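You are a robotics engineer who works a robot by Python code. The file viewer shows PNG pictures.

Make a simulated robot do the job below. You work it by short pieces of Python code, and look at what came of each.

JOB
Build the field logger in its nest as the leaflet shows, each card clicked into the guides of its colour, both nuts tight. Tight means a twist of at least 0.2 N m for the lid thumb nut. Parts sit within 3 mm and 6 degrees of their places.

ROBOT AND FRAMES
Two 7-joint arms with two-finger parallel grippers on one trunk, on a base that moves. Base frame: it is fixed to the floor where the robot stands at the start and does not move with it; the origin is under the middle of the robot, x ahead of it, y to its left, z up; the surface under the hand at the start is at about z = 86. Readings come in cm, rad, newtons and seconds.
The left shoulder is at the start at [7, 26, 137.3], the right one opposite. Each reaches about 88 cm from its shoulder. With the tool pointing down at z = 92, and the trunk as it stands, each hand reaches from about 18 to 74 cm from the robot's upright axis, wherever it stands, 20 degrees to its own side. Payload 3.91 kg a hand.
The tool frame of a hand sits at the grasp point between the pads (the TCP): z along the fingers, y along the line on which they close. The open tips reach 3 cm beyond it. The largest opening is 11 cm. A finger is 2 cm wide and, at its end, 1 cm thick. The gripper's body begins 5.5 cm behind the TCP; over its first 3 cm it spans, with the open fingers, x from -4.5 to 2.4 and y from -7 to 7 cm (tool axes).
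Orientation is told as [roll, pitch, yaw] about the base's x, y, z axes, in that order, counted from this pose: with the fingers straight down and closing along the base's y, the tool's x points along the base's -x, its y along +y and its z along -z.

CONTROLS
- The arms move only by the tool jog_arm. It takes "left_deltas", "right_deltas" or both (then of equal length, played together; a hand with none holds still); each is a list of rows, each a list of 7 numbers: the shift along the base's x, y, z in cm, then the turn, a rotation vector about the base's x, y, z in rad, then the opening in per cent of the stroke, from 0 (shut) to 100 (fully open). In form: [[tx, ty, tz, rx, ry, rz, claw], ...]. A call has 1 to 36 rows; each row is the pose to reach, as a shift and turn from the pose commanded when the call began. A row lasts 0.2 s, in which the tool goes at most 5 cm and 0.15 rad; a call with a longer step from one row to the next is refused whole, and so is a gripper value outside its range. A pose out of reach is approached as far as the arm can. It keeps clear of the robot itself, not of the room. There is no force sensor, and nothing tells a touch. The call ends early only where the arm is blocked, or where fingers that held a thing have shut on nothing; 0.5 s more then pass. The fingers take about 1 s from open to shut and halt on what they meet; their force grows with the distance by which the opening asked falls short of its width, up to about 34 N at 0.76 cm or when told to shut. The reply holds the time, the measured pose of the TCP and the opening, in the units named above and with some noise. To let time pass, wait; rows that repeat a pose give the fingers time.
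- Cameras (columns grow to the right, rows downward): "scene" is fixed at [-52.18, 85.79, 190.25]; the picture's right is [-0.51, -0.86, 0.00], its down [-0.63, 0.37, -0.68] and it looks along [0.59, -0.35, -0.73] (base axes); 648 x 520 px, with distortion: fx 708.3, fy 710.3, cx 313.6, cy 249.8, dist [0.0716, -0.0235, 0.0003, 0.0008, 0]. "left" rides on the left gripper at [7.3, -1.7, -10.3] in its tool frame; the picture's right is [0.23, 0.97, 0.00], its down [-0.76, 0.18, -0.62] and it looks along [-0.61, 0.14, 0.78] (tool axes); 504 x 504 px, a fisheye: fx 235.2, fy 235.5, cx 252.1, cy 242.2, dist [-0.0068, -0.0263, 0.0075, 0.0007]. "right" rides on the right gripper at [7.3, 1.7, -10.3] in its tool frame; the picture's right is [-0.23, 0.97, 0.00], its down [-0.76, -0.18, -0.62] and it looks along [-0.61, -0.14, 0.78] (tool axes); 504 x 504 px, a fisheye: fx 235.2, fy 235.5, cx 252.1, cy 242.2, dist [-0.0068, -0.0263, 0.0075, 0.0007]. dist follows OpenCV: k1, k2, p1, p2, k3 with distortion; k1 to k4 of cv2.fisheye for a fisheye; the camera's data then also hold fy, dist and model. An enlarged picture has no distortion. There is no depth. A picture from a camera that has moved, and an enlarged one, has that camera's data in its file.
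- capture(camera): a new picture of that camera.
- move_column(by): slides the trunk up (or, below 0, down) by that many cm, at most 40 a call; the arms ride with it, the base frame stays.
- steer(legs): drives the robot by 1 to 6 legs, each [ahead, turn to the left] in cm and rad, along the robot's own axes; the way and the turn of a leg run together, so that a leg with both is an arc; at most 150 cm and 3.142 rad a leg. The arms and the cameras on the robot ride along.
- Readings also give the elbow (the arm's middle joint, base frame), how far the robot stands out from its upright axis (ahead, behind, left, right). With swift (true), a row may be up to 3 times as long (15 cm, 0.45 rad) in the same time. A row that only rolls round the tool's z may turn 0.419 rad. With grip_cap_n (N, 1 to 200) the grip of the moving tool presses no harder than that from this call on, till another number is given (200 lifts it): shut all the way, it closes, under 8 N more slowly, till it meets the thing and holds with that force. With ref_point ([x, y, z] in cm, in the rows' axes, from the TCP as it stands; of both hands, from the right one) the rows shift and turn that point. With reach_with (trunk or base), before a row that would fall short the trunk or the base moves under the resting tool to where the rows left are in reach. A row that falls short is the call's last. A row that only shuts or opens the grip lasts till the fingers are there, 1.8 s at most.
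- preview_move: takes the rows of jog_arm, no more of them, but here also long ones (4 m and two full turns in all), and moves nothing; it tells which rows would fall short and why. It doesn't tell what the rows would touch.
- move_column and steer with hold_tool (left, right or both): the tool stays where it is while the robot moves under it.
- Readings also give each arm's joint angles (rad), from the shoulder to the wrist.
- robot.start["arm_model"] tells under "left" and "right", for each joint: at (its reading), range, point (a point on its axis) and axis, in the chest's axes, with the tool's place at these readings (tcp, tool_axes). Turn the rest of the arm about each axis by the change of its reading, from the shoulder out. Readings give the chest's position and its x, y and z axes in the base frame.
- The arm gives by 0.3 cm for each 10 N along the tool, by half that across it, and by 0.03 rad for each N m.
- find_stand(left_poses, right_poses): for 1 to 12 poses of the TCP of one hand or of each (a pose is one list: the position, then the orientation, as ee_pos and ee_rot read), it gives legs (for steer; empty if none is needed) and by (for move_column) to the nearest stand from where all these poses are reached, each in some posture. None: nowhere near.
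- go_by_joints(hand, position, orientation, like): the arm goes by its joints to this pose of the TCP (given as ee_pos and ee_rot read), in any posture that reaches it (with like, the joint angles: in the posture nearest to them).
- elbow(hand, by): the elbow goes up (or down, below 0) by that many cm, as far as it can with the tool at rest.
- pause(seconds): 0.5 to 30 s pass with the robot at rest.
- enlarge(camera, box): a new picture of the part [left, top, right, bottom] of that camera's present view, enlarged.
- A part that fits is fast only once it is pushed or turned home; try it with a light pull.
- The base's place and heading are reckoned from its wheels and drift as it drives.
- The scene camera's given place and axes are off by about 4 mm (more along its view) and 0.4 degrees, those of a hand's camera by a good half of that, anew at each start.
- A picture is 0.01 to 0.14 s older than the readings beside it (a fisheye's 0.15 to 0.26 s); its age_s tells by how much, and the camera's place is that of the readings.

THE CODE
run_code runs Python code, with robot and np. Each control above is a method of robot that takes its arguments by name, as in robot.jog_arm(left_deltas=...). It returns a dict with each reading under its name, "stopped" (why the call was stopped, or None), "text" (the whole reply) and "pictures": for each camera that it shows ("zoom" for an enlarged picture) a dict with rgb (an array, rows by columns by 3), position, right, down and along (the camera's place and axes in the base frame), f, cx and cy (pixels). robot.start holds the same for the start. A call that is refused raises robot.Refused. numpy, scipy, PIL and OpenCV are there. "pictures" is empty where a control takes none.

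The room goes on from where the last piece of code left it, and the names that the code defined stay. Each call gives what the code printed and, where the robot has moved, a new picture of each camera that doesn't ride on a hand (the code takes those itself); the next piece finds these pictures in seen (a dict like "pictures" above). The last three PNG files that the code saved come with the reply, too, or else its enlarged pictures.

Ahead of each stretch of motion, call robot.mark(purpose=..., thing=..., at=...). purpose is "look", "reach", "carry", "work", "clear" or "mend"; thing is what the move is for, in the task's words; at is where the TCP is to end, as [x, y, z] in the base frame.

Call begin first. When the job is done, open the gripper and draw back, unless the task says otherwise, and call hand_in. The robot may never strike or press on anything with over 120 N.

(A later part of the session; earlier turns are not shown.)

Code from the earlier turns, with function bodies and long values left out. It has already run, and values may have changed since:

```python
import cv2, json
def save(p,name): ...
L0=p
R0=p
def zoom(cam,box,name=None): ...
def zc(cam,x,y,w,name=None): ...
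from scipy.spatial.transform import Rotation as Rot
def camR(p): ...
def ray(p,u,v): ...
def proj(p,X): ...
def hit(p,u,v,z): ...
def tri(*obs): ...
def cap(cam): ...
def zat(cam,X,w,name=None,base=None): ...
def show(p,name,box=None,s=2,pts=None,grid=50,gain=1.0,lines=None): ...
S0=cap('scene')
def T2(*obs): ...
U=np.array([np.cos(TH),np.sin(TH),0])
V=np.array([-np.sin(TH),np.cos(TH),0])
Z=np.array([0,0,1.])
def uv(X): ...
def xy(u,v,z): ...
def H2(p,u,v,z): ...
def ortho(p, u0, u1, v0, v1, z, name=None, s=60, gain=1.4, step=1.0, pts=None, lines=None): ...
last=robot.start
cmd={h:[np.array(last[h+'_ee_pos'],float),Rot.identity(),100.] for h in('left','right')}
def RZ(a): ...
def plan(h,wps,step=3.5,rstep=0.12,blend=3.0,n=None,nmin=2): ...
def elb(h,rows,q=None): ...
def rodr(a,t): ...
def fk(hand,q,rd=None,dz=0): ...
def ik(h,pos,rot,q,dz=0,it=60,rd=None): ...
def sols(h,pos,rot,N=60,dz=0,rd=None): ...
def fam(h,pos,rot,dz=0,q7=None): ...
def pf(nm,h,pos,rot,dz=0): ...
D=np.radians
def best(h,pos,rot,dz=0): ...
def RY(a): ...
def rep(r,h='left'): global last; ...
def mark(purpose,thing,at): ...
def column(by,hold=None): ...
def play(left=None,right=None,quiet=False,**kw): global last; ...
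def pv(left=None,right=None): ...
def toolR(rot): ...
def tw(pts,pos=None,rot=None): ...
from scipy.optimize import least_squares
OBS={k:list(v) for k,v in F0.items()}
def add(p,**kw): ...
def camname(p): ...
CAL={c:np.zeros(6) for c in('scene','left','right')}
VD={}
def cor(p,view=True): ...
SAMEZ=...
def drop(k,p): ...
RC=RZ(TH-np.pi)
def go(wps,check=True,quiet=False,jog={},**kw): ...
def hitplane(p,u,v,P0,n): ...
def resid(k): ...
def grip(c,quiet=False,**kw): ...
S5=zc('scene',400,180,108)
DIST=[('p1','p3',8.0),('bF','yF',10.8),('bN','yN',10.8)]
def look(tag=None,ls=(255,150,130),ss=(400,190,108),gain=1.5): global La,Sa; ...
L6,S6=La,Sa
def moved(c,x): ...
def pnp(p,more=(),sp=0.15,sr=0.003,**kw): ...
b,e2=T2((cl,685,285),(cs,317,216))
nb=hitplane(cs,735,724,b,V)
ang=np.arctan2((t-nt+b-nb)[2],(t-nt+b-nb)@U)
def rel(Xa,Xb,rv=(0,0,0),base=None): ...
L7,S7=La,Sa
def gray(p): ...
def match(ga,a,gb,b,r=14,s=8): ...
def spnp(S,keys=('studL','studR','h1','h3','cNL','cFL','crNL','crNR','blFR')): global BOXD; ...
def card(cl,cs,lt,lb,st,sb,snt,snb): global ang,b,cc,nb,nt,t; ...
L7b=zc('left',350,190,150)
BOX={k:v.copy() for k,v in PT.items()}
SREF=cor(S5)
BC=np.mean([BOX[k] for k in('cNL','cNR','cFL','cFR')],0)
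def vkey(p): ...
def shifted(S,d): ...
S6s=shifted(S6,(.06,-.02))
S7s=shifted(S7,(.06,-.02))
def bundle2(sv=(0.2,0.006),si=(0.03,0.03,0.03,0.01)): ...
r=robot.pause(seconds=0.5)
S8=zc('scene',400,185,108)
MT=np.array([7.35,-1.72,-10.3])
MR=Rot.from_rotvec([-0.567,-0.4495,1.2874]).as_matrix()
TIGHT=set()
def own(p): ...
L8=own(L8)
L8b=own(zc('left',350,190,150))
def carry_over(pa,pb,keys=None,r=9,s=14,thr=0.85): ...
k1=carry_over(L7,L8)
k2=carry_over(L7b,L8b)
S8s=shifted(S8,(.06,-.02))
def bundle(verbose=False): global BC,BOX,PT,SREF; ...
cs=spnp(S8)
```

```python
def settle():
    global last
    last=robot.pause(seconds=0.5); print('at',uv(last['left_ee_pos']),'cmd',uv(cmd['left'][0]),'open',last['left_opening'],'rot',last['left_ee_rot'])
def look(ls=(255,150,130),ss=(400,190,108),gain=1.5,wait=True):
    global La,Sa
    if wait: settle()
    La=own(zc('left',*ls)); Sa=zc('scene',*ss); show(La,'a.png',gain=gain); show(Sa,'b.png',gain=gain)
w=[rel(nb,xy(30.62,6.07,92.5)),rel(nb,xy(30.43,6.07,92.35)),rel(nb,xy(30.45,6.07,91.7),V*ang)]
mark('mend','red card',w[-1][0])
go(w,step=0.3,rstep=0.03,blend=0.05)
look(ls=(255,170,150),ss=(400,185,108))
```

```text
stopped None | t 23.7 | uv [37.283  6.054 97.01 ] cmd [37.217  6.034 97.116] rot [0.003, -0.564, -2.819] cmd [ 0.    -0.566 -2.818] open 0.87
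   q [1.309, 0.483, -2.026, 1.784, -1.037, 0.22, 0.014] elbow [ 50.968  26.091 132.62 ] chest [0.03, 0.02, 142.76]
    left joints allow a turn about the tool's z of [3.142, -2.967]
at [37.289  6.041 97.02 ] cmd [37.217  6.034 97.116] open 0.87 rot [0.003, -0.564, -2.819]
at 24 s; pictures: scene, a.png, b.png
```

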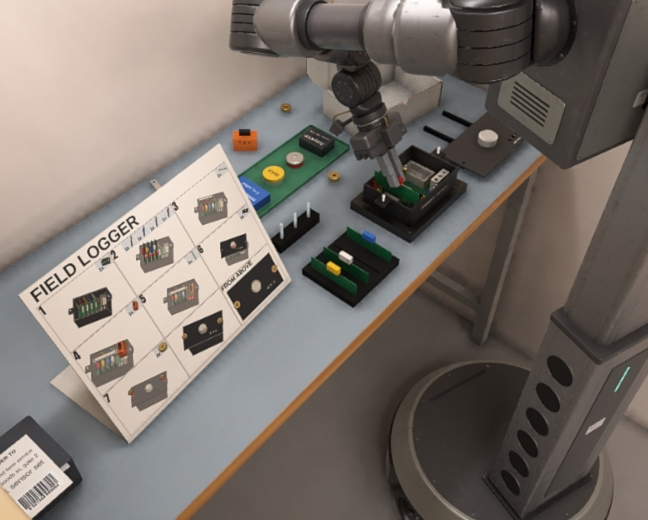

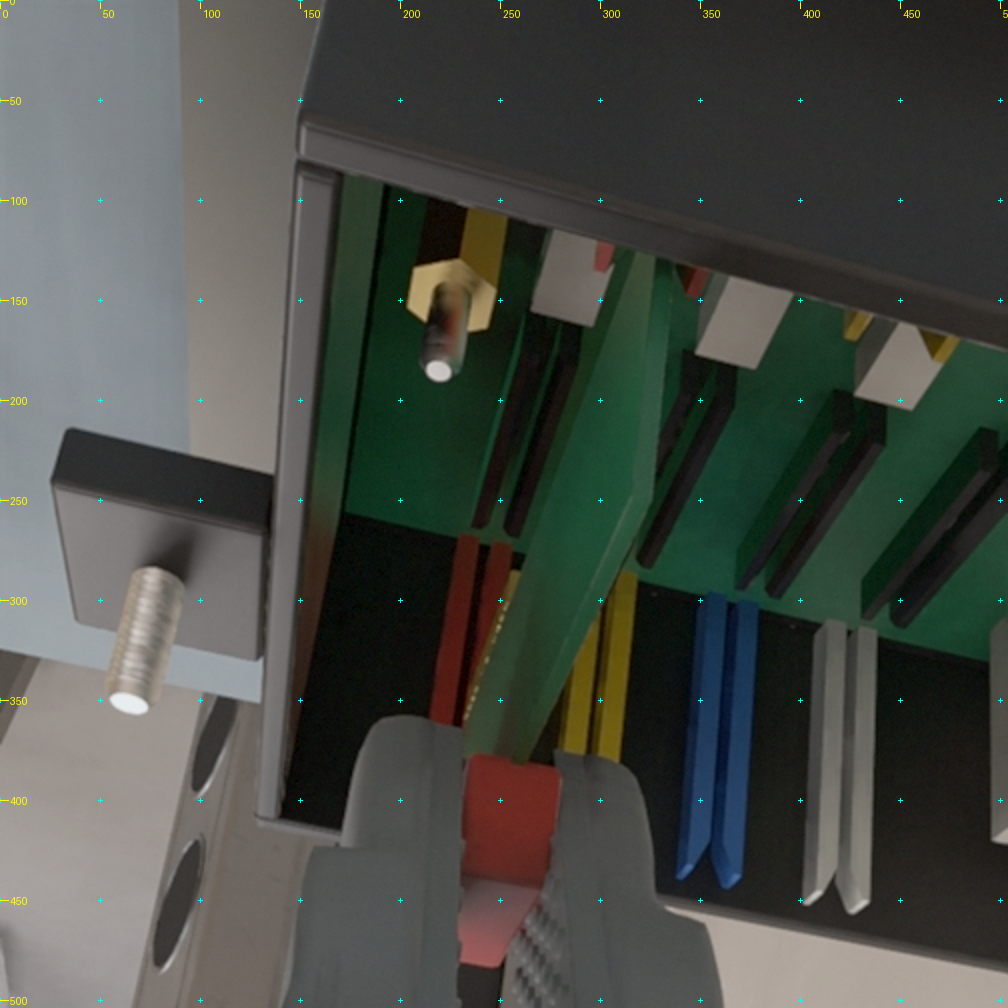

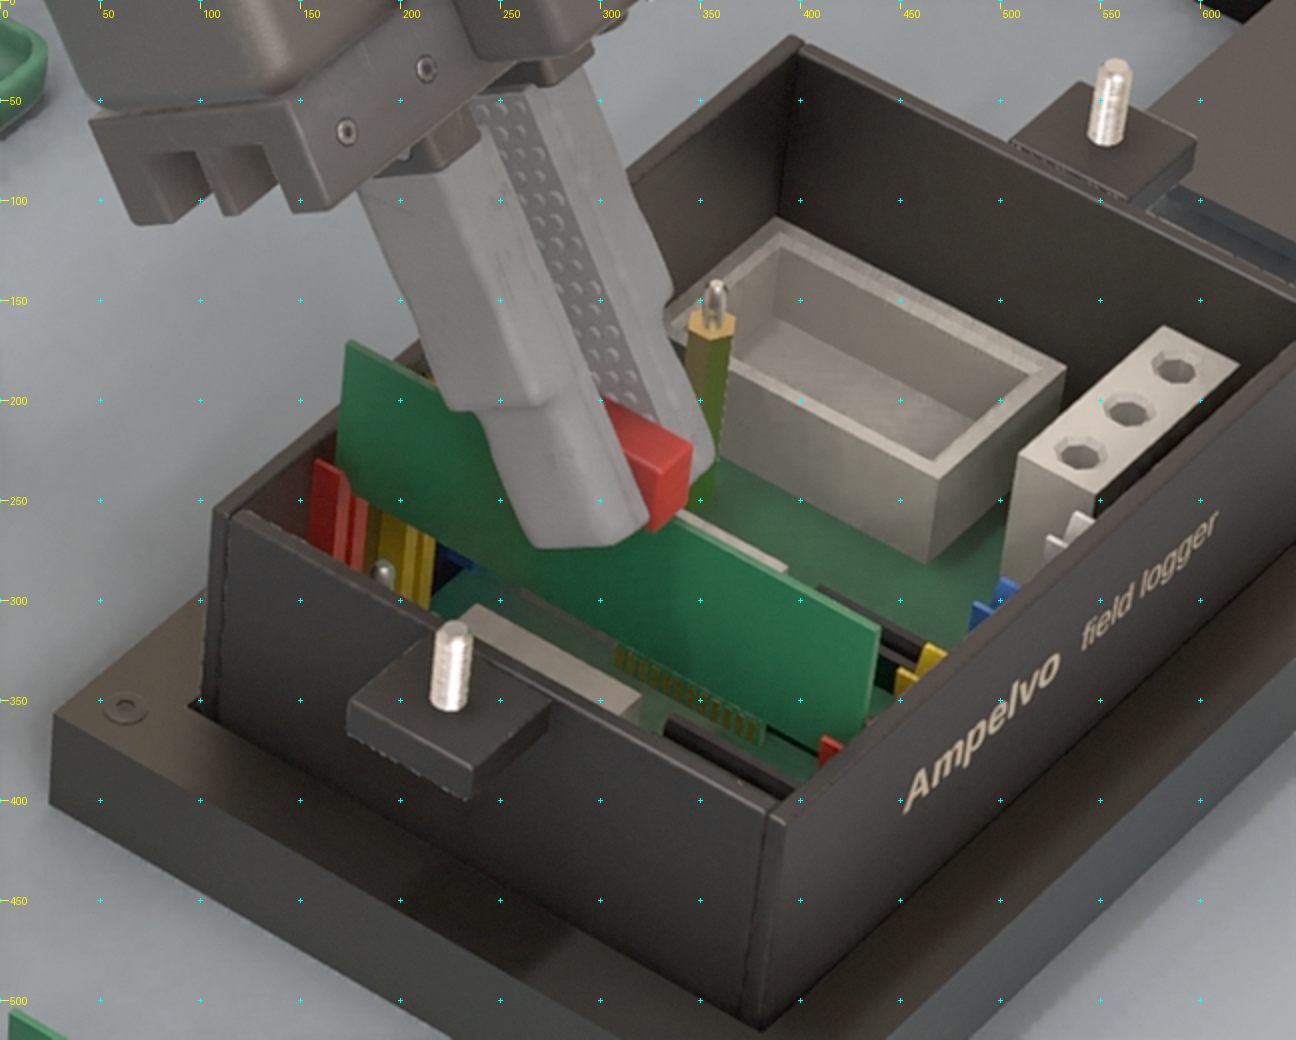

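```python
cs=spnp(Sa); print(uv(hitplane(cs,349,341,xy(0,6.08,0),V)),uv(hitplane(cs,878,628,xy(0,6.08,0),V)),'hex top',uv(hitplane(cs,712,324,BOX['postR'],V)))
p_=cmd['left'][0]+xy(0.02,0,-3.85)
mark('work','red card',p_)
go([(p_,)],step=0.7)
look(ls=(255,170,150),ss=(400,185,108))
```

```text
box moved du,dv,dyaw [ 0.055 -0.021  0.001] ['studL', 'studR', 'h1', 'h3', 'cFL', 'crNL', 'crNR', 'blFR'] rms px 0.07131579622525816
[41.345  6.08  94.827] [30.41   6.08  94.817] hex top [39.237 -2.078 91.109]
stopped None | t 26.0 | uv [37.324  6.05  93.58 ] cmd [37.237  6.034 93.266] rot [-0.001, -0.575, -2.817] cmd [ 0.    -0.566 -2.818] open 0.87
   q [1.244, 0.447, -2.049, 1.667, -1.011, 0.225, -0.061] elbow [ 50.58   24.713 130.36 ] chest [-0.08, 0.04, 142.86]
    left joints allow a turn about the tool's z of [3.142, -3.142]
at [37.333  6.047 93.57 ] cmd [37.237  6.034 93.266] open 0.87 rot [-0.001, -0.575, -2.817]
at 27 s; pictures: scene, a.png, b.png
```

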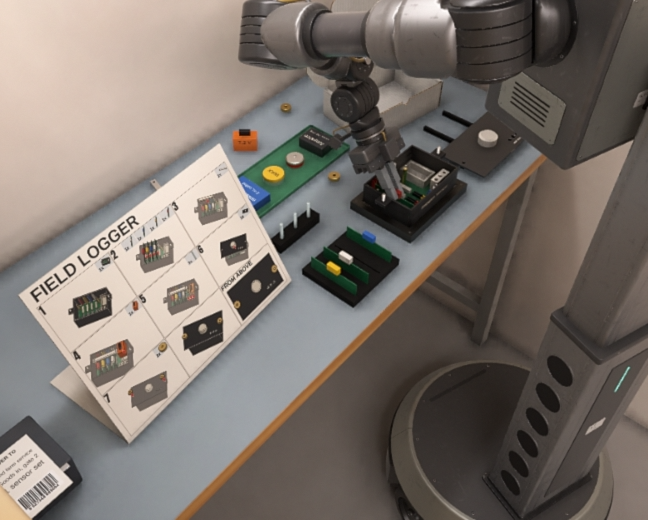

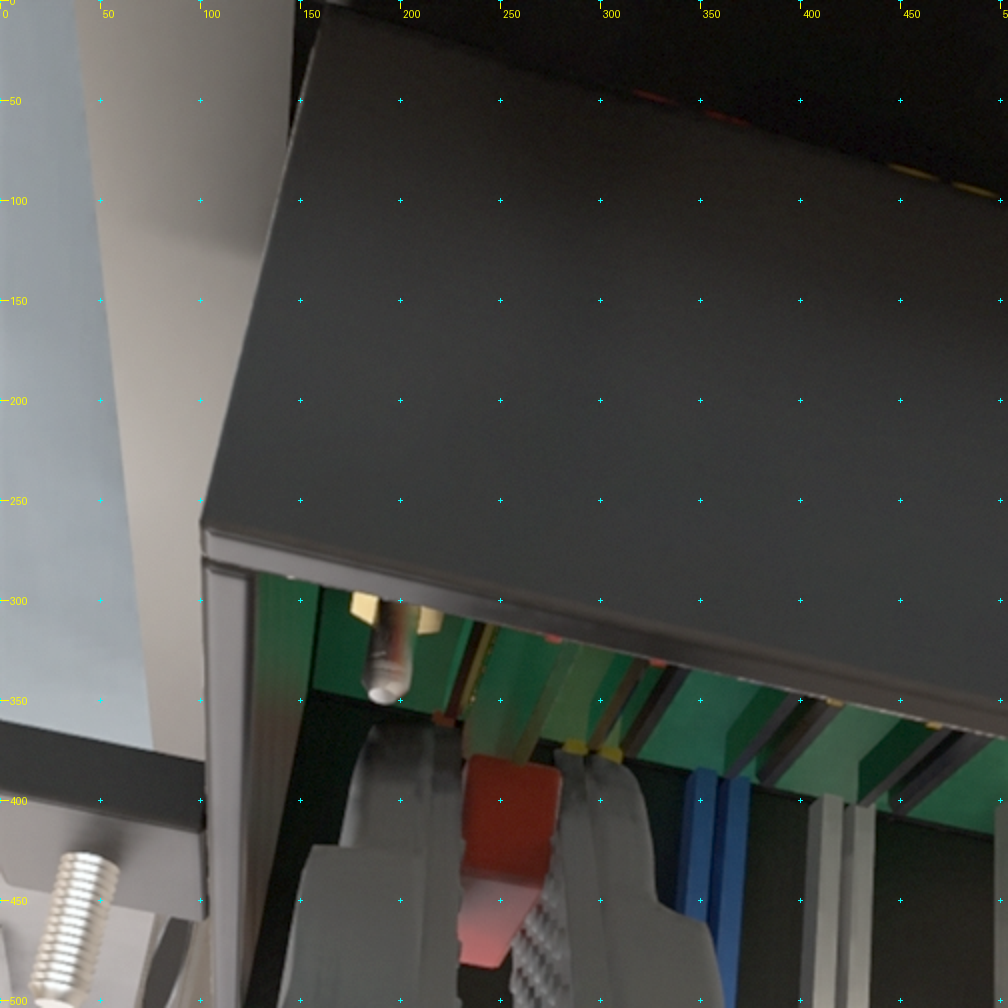

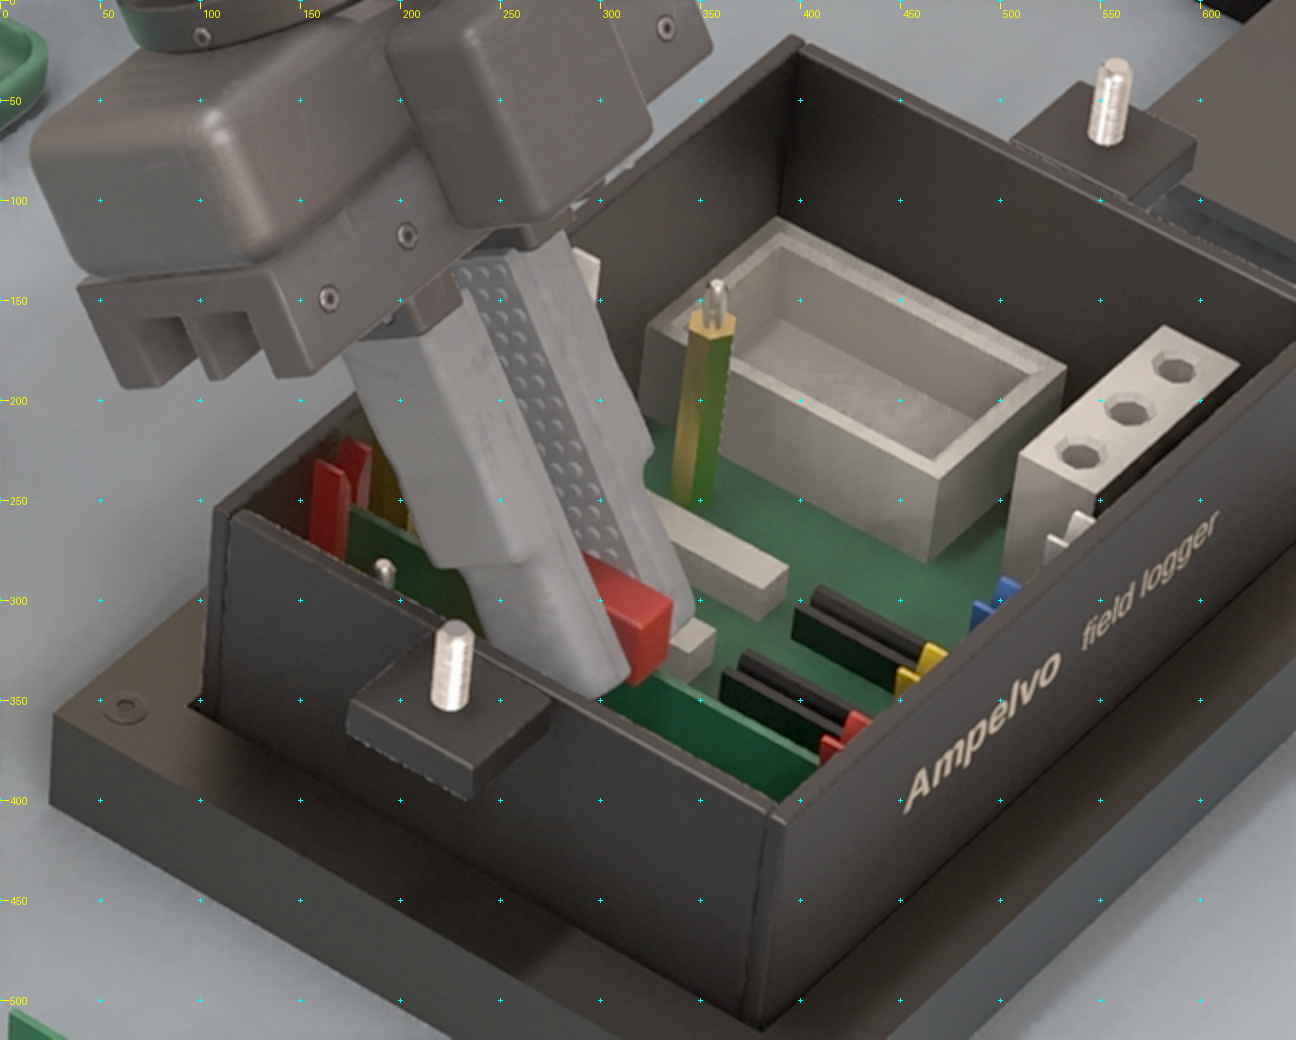

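```python
def ctop(S,v,*pts):
    cs=spnp(S)
    for a in pts: print('card top',uv(hitplane(cs,*a,xy(0,v,0),V)))
ctop(Sa,6.08,(353,507),(660,673),(818,762))
Sprev=Sa
p_=cmd['left'][0]+xy(0,0,-0.65)
mark('work','red card',p_)
go([(p_,)],step=0.3)
look(ls=(255,170,150),ss=(400,185,108))
def dz_scene(Sa_,Sb_,a,r=8):
    a=(np.array(a)+.5)/2-.5; m,sc=match(gray(Sa_),a,gray(Sb_),a,r=r,s=14); print('moved px',None if m is None else m-a,'score',sc,'(1 cm down = 21.5 px)')
dz_scene(Sprev,Sa,(660,610))
```

```text
box moved du,dv,dyaw [ 0.051 -0.029  0.001] ['studR', 'h1', 'h3', 'cFL', 'crNL', 'crNR', 'blFR'] rms px 0.06921330038817892
card top [40.984  6.08  91.272]
card top [34.451  6.08  91.346]
card top [31.181  6.08  91.307]
stopped None | t 27.5 | uv [37.22   6.085 93.35 ] cmd [37.237  6.034 92.616] rot [-0.003, -0.568, -2.818] cmd [ 0.    -0.566 -2.818] open 0.87
   q [1.239, 0.445, -2.049, 1.66, -1.009, 0.218, -0.065] elbow [ 50.552  25.134 129.97 ] chest [-0.28, -0.05, 142.78]
    left joints allow a turn about the tool's z of [3.142, -3.142]
at [37.207  6.079 93.35 ] cmd [37.237  6.034 92.616] open 0.87 rot [-0.005, -0.567, -2.817]
moved px [0.014 6.528] score 0.98986375 (1 cm down = 21.5 px)
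at 28 s; pictures: scene, a.png, b.png
```

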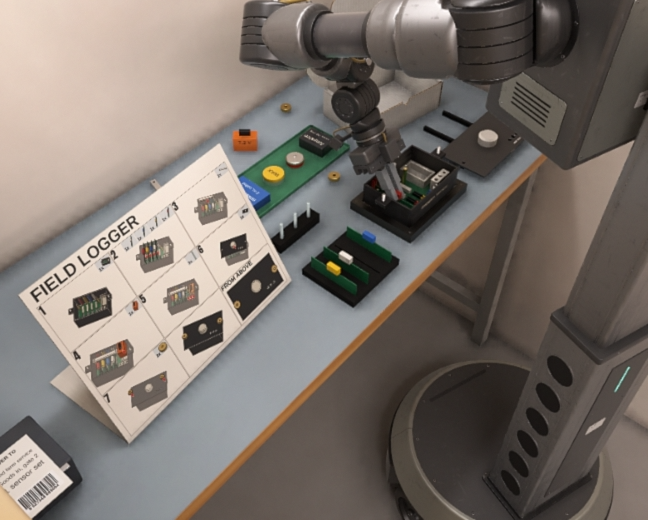

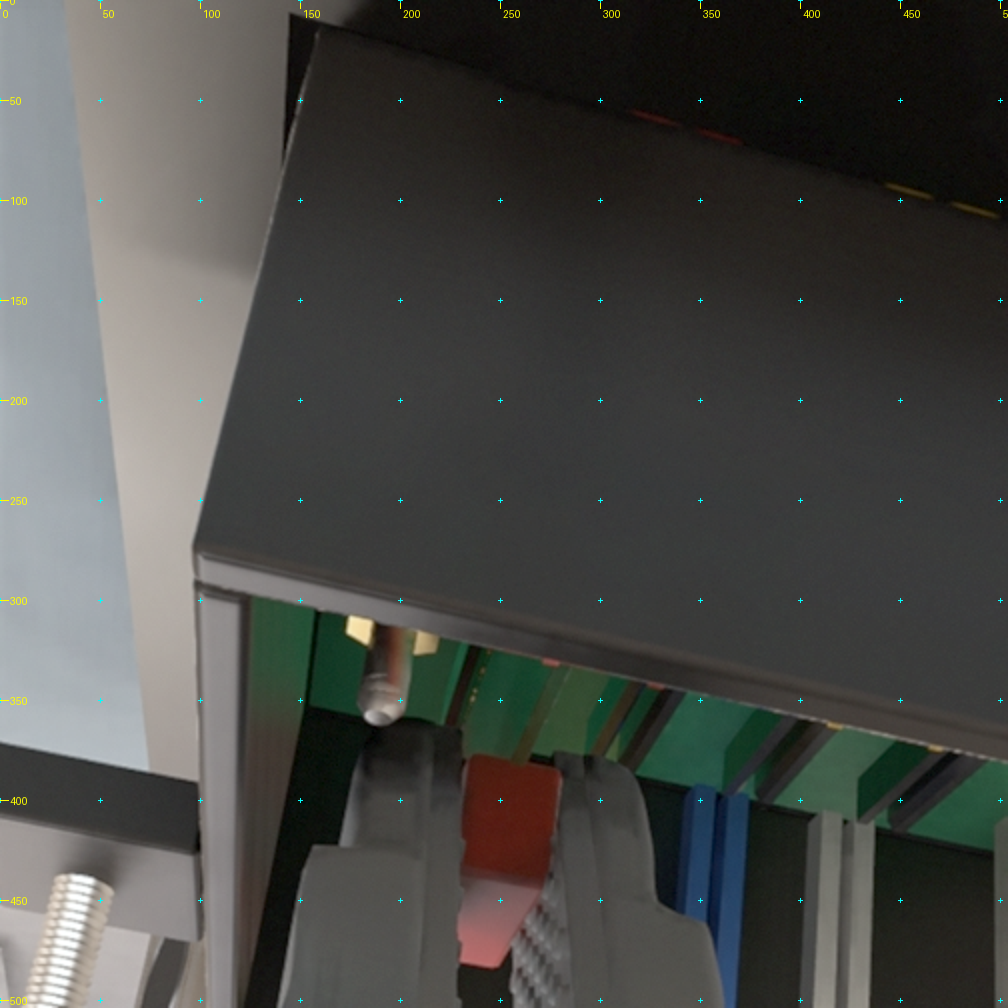

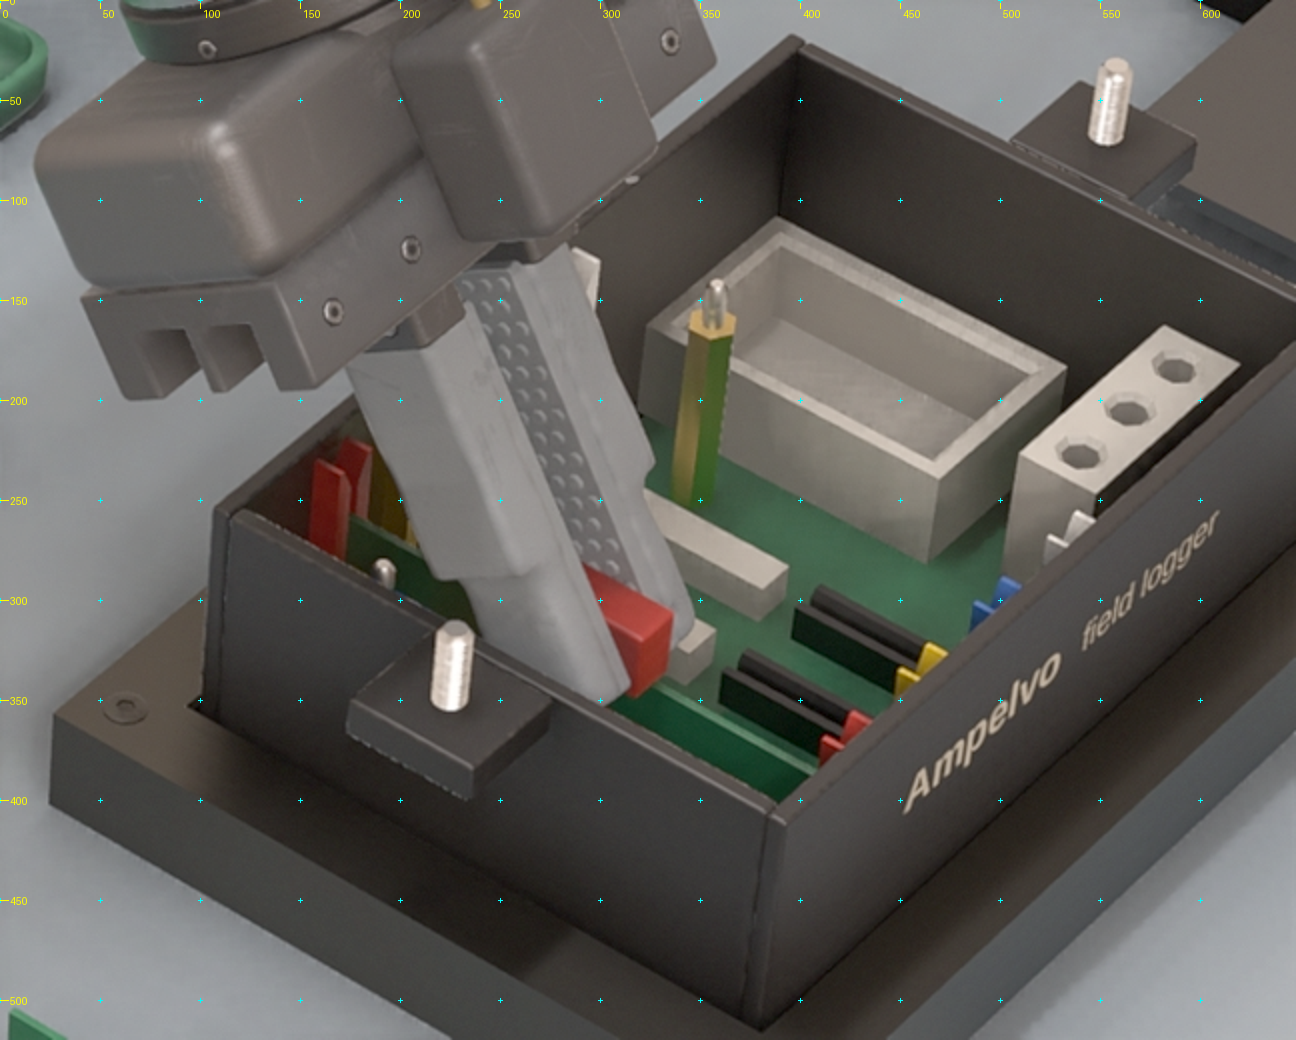

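```python
Sprev=Sa
p_=cmd['left'][0].copy(); p_[2]=93.55
mark('work','red card',p_)
go([(p_,)],step=0.45)
look(ls=(255,170,150),ss=(400,185,108))
dz_scene(Sprev,Sa,(660,622)); spnp(Sa);
```

```text
stopped None | t 28.9 | uv [37.201  6.092 93.38 ] cmd [37.237  6.034 93.55 ] rot [0.0, -0.561, -2.818] cmd [ 0.    -0.566 -2.818] open 0.87
   q [1.241, 0.45, -2.046, 1.676, -1.009, 0.204, -0.054] elbow [ 50.874  25.025 130.23 ] chest [-0.04, 0.04, 142.76]
    left joints allow a turn about the tool's z of [3.142, -3.142]
at [37.182  6.035 93.31 ] cmd [37.237  6.034 93.55 ] open 0.87 rot [0.0, -0.561, -2.818]
moved px [ 0.377 -0.801] score 0.9828023 (1 cm down = 21.5 px)
box moved du,dv,dyaw [ 0.086 -0.08  -0.002] ['studR', 'h1', 'h3', 'cFL', 'crNL', 'crNR', 'blFR'] rms px 0.33510529507473585
at 29 s; pictures: scene, a.png, b.png
```

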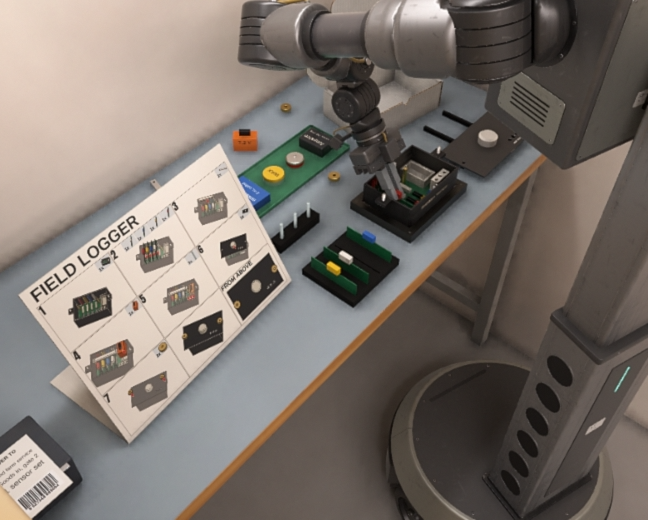

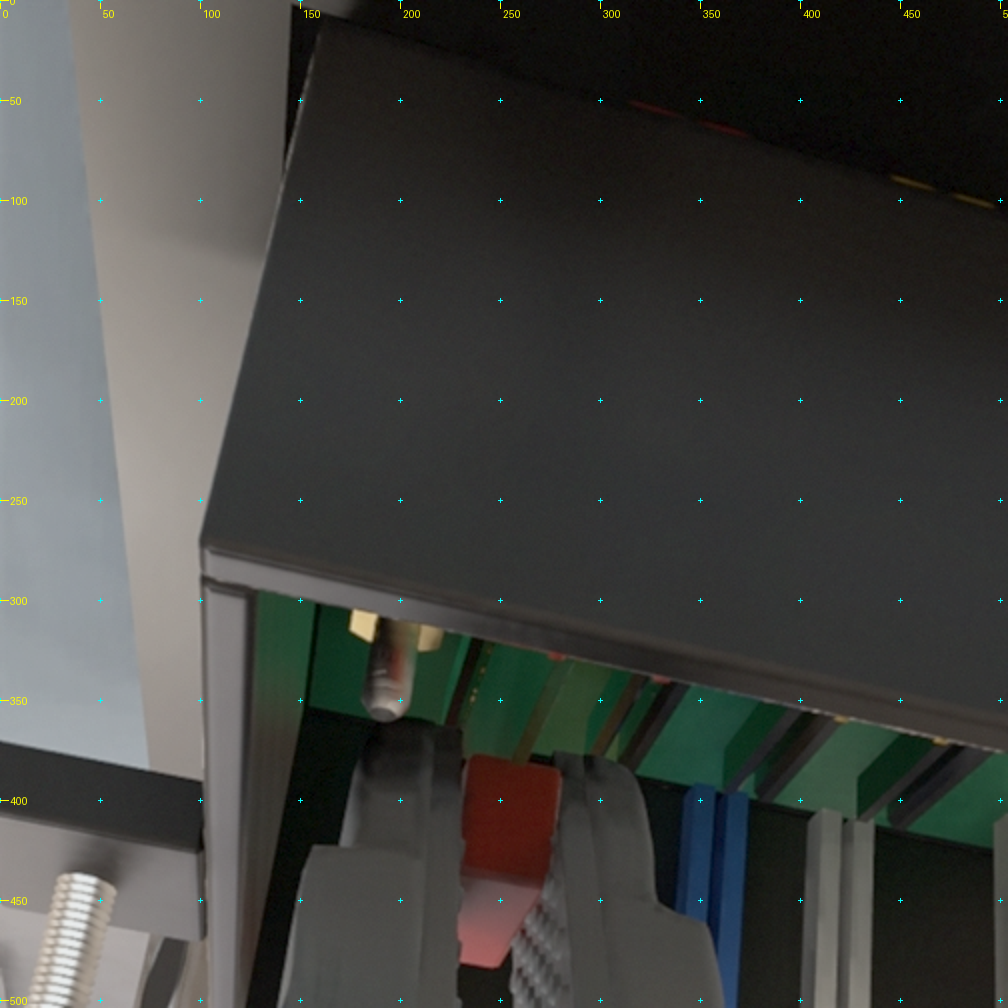

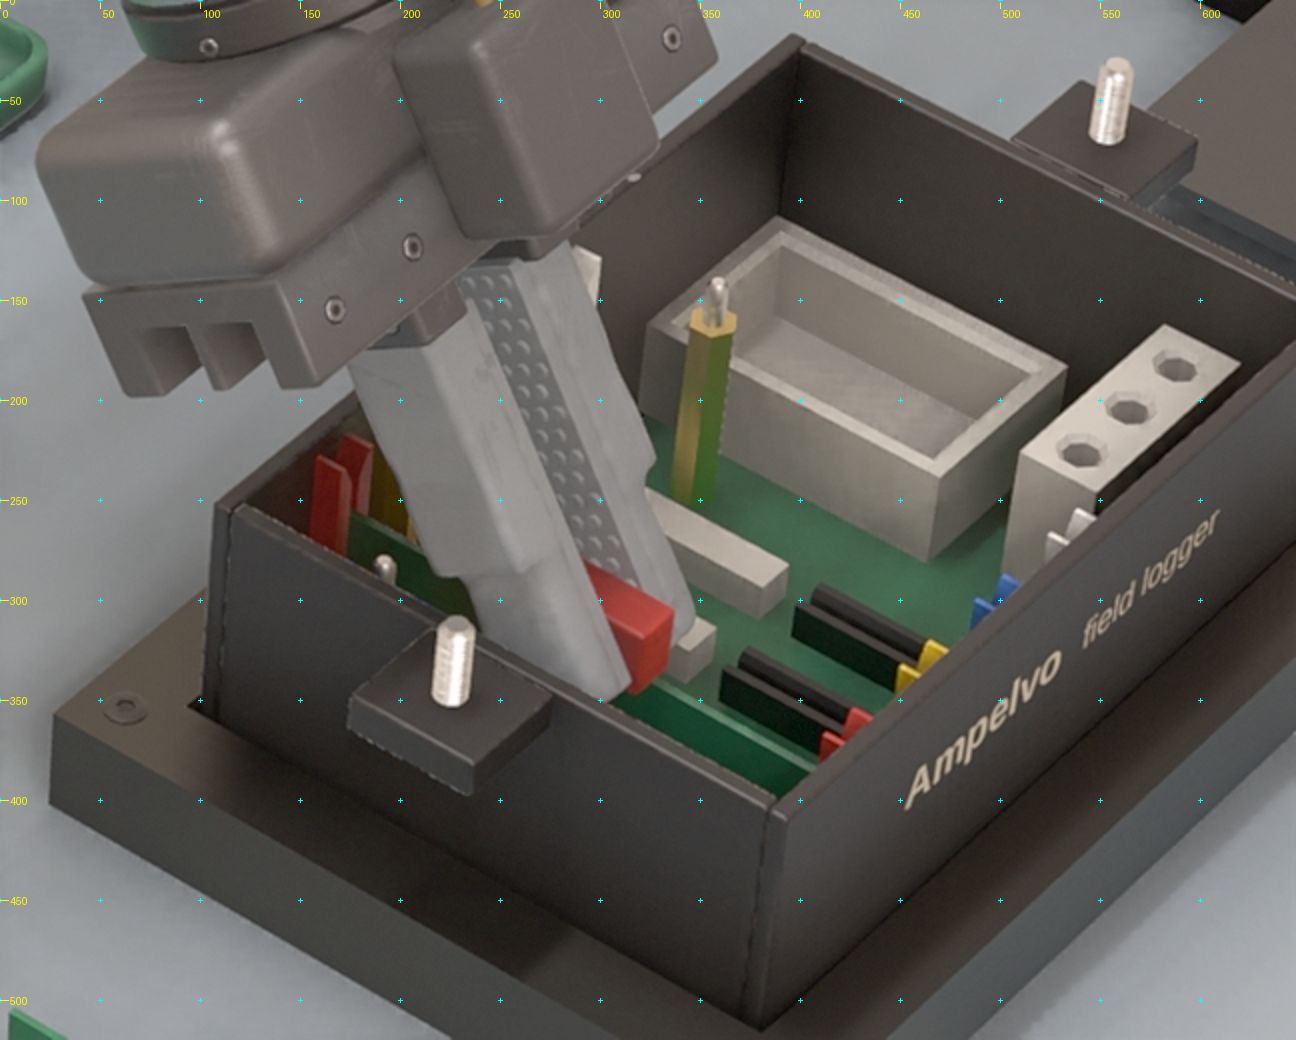

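```python
mark('clear','red card',cmd['left'][0]+Z*4)
play([[0,0,-0.15,0,0,0,0]],quiet=True); grip(14,quiet=True)
p0=cmd['left'][0]
PY=xy(32.95,29.36,93.15)
mark('reach','yellow card',PY)
go([(p0+xy(0.3,0,3.5),None,14),(xy(36.5,9,99.5),Rot.from_rotvec(V*0.35)*RC,18),(xy(33.5,24,98.5),RC,20),(PY+Z*4,RC,20),(PY+Z*1.7,RC,20)],step=3.0,blend=1.5)
look(ls=(255,170,170),ss=(335,262,108),gain=1.4); L9=La; S9box=zc('scene',400,185,108); spnp(S9box);
```

```text
stopped None | t 33.9 | uv [33.007 29.333 94.68 ] cmd [32.95 29.36 94.85] rot [0.003, 0.0, -2.818] cmd [ 0.     0.    -2.818] open 2.28
   q [1.079, 1.178, -2.107, 2.279, -0.808, -0.74, -0.396] elbow [ 39.196  50.23  133.61 ] chest [-0.07, 0.04, 142.79]
    left joints allow a turn about the tool's z of [2.618, -3.316]
at [33.032 29.346 94.66 ] cmd [32.95 29.36 94.85] open 2.28 rot [0.003, 0.0, -2.816]
box moved du,dv,dyaw [ 0.067 -0.066 -0.   ] ['h1', 'h3', 'cFL', 'crNL', 'crNR', 'blFR'] rms px 0.19632516298600788
at 34 s; pictures: scene, a.png, b.png
```

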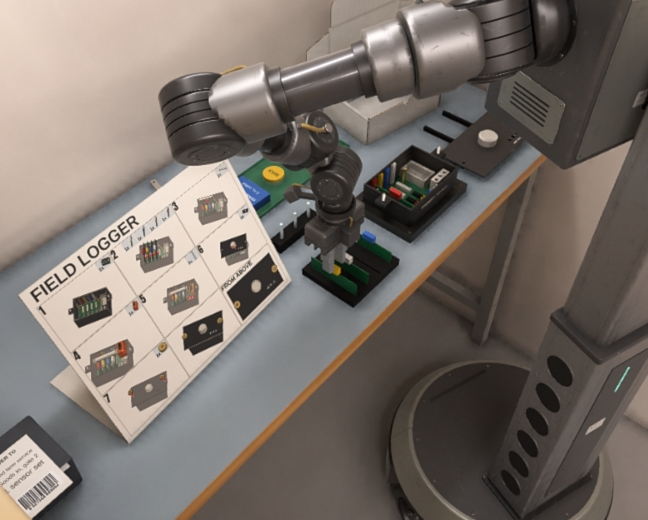

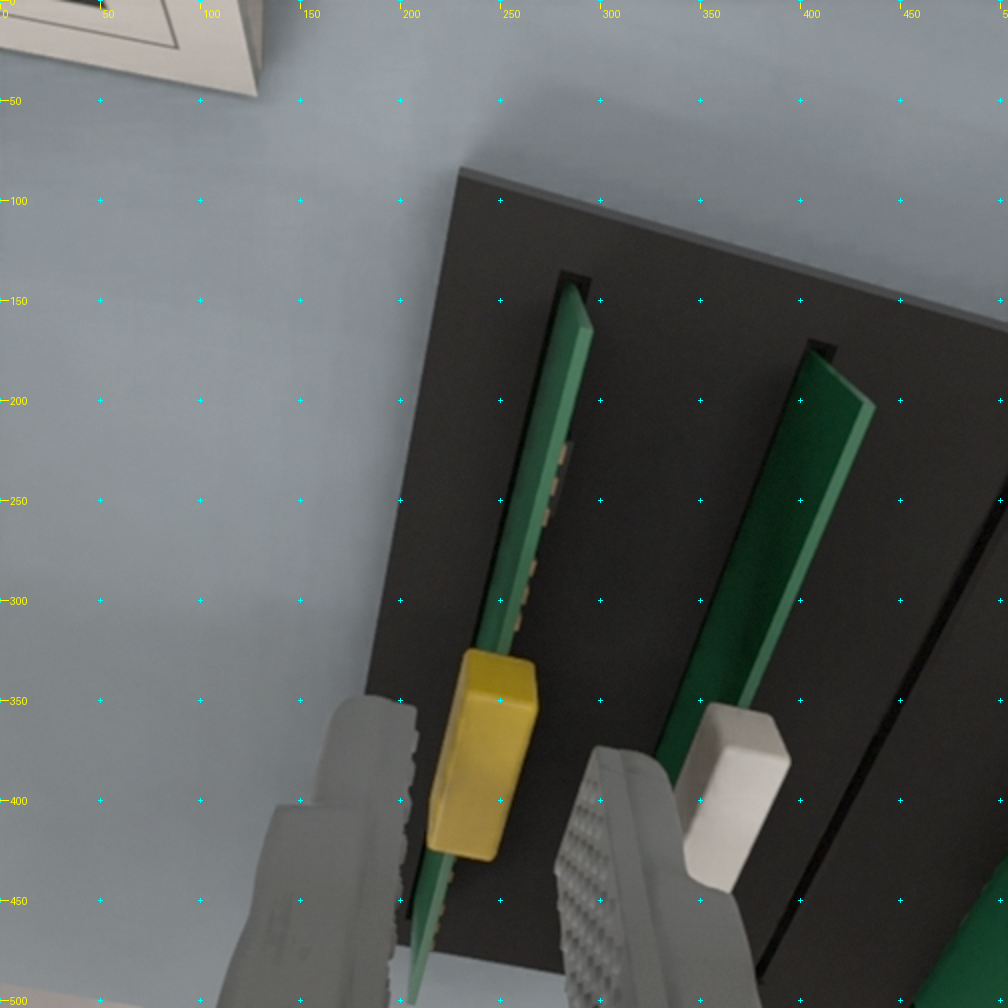

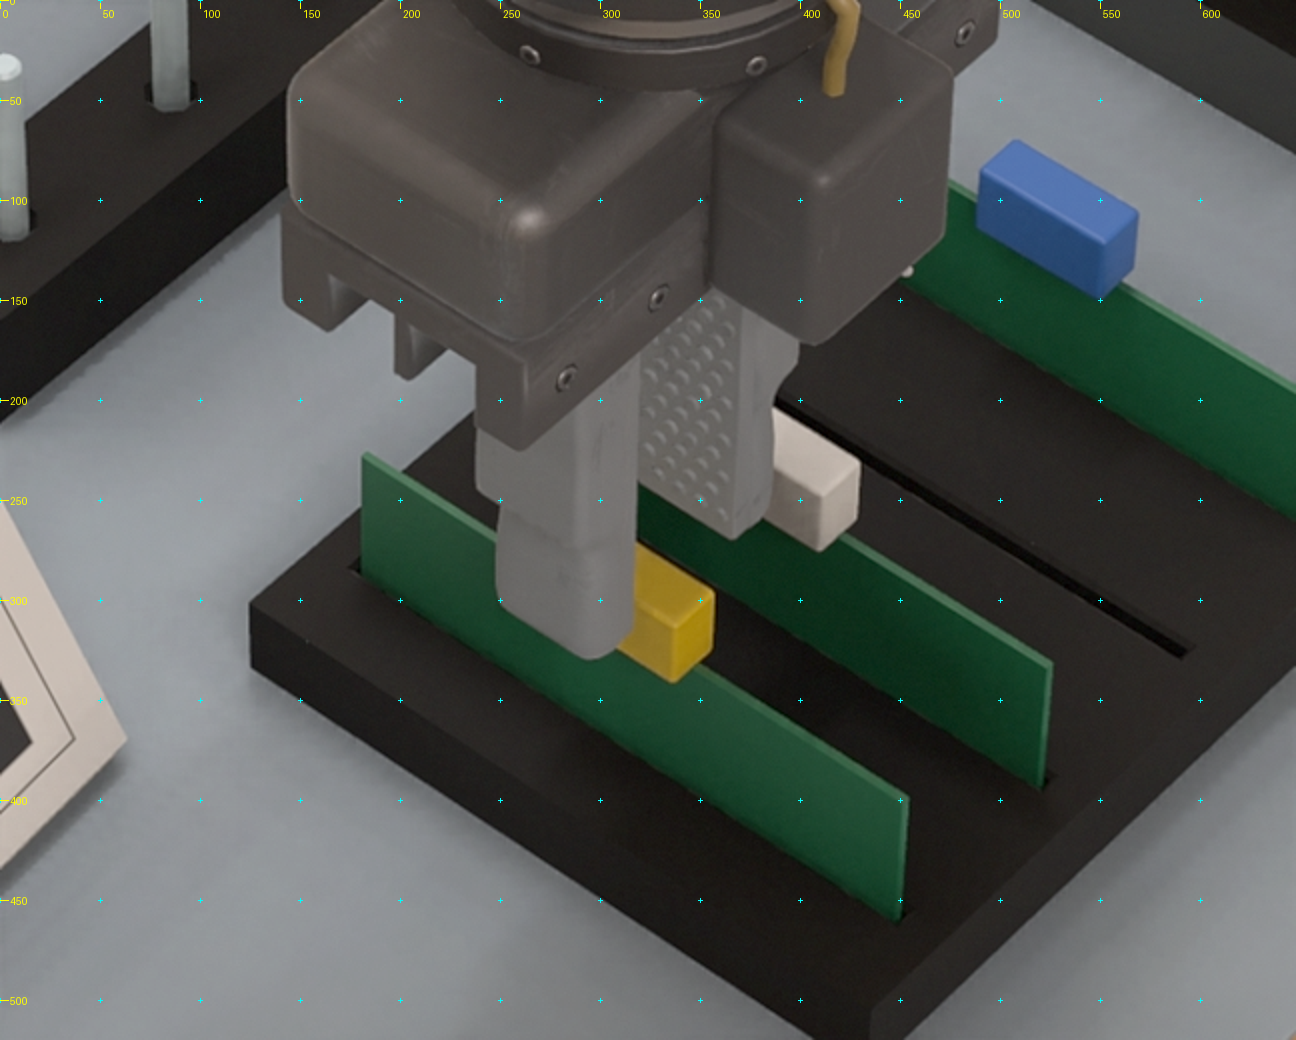

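```python
add(L9,yF=(587,329),wF=(870,405),yN=(412,1003))
c=pnp(L9,yF=(587,329),wF=(870,405),yN=(412,1003),sp=0.1,sr=0.002)
mark('reach','yellow card',PY)
go([(PY+Z*0.1,RC,20)],step=1.0,quiet=True); grip(0)
TILT=D(3.0); RH=Rot.from_rotvec(-V*TILT)*RC
# card: near bottom corner relative to the commanded TCP at the grasp
nb0=xy(27.41,29.345,87.04)
hov=rel(nb0,xy(30.68,3.83,93.15),-V*TILT)
mark('carry','yellow card',hov[0]-Z*5.5)
p0=cmd['left'][0]
go([(p0+Z*6.3,RC),(xy(34.2,17,102.3),RC),(xy(35.7,6,102.3),hov[1]),hov],step=2.8,blend=1.5)
look(ss=(400,180,108)); L10,S10=La,Sa
```

```text
pnp left shift uv [ 0.053 -0.122 -0.062] rot [-0.552 -0.255  1.041] res [ 0.5 -0.2 -0.8 -0.1  0.9  0.2]
stopped None | t 35.9 | uv [33.105 29.438 93.23 ] cmd [32.95 29.36 93.25] rot [0.003, -0.002, -2.816] cmd [ 0.     0.    -2.818] open 0.87
   q [1.035, 1.168, -2.101, 2.229, -0.747, -0.735, -0.456] elbow [ 38.892  50.174 132.79 ] chest [-0.04, 0.02, 142.79]
    left joints allow a turn about the tool's z of [2.443, -3.316]
stopped None | t 39.1 | uv [35.938  3.931 99.54 ] cmd [35.887  3.845 99.641] rot [0.002, 0.053, -2.814] cmd [ 0.     0.052 -2.818] open 0.87
   q [1.398, 0.26, -2.122, 2.21, -1.204, -0.524, 0.672] elbow [ 51.793  17.734 134.77 ] chest [-0.03, 0.02, 142.8]
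    left joints allow a turn about the tool's z of [3.665, -2.269]
at [35.922  3.947 99.56 ] cmd [35.887  3.845 99.641] open 0.87 rot [0.004, 0.052, -2.816]
at 40 s; pictures: scene, a.png, b.png
```

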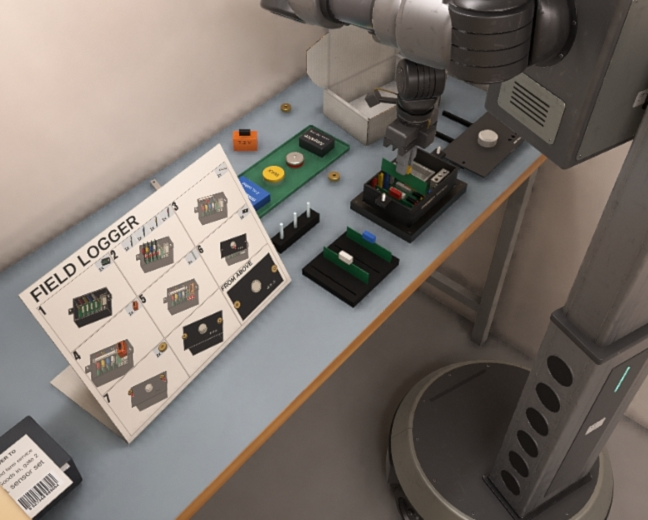

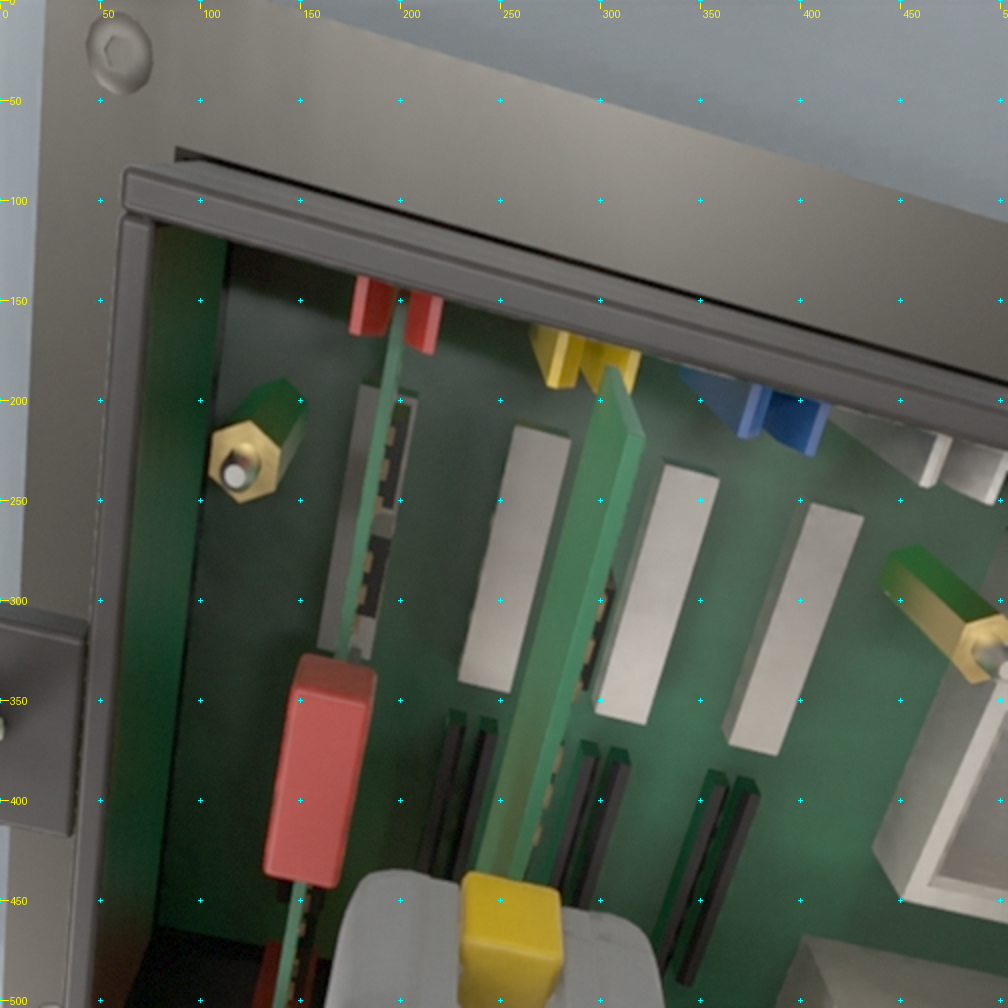

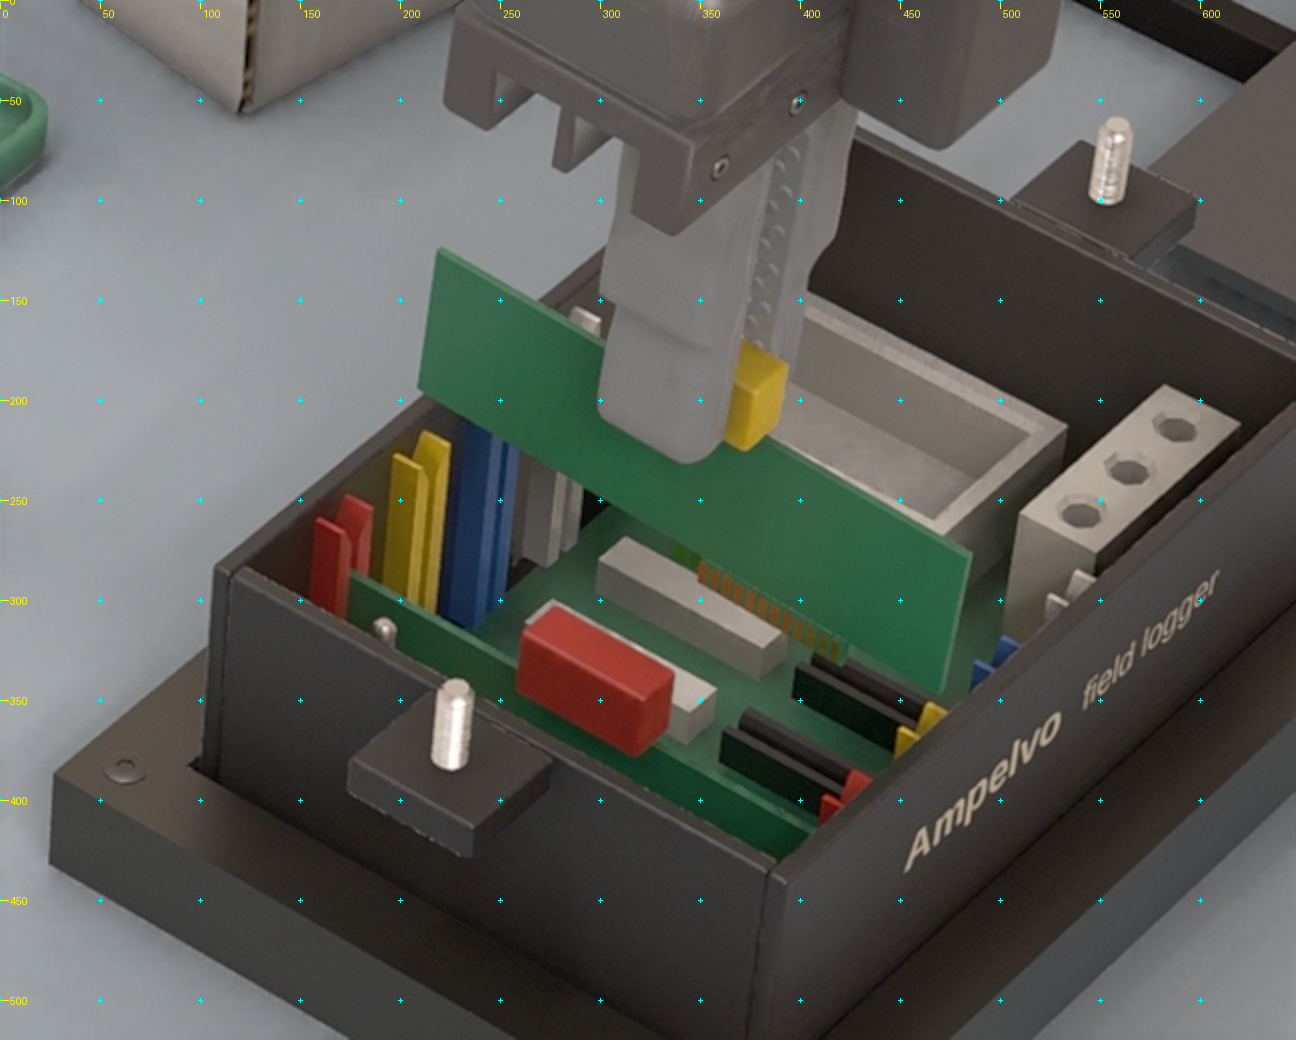

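```python
def extra():
    m=(BOX['grL']+BOX['grR'])/2; dv=(BOX['studL']-BOX['studR']); dv[2]=0; dv/=np.linalg.norm(dv)
    for i,k in enumerate('rybw'):
        BOX['g%sL'%k]=m+dv*(0.395-2.2*i); BOX['g%sR'%k]=m+dv*(-0.395-2.2*i); BOX['k%sNL'%k]=PT['kwNL']+dv*2.2*(3-i)
extra()
cs=spnp(S10)
cl=pnp(L10,postL=(234,476),cFL=(123,167),grL=(355,334),grR=(428,354),gyL=(554,388),gbL=(745,437),gbR=(811,455),gwL=(927,486),gwR=(991,504),kwNL=(729,743),kyNL=(459,681),kbNL=(596,712),crNL=(903,901))
card(cl,cs,(635,434),(612,367),(441,248),(420,387),(970,555),(942,692))
```

```text
box moved du,dv,dyaw [ 0.065 -0.062 -0.   ] ['studR', 'h1', 'h3', 'cFL', 'crNR', 'blFR'] rms px 0.13607565327574886
pnp left shift uv [-0.004  0.029 -0.134] rot [-0.058  2.926  1.152] res [ 1.   0.2 -1.6  0.1  1.6 -0.5  0.5 -1.1  0.3 -1.4 -0.8  0.6 -0.5  0.4 -0.4  0.6 -0.6 -0.3  0.9  2.4 -0.   0.7  0.4  2.  -0.2 -3. ]
far top [41.243  3.906 96.826] [0.006 0.006] far bottom [41.41   3.874 93.633] [0.014 0.014] 
near top [30.319  3.89  96.271] near bottom [30.443  3.89  93.147] tilt 2.7235474475705854 centre [35.854  3.89  94.969]
at 40 s; pictures: none, as the robot has not moved
```

```python
def enter(v,thing):
    n_=b-(U*np.cos(ang)+Z*np.sin(ang))*10.94; n_=(n_+nb)/2; n_[2]=nb[2]
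    w=[rel(n_,xy(30.60,v,92.85)),rel(n_,xy(30.60,v,92.5)),rel(n_,xy(30.43,v,92.35)),rel(n_,xy(30.45,v,91.7),V*TILT)]
    mark('work',thing,w[-1][0]-Z*3.8)
    go(w,step=0.3,rstep=0.03,blend=0.05,quiet=True)
    look(ss=(400,185,108))
enter(3.88,'yellow card')
```

```text
at [36.238  3.852 97.91 ] cmd [36.207  3.843 97.901] open 0.87 rot [0.001, 0.002, -2.815]
at 42 s; pictures: scene, a.png, b.png
```

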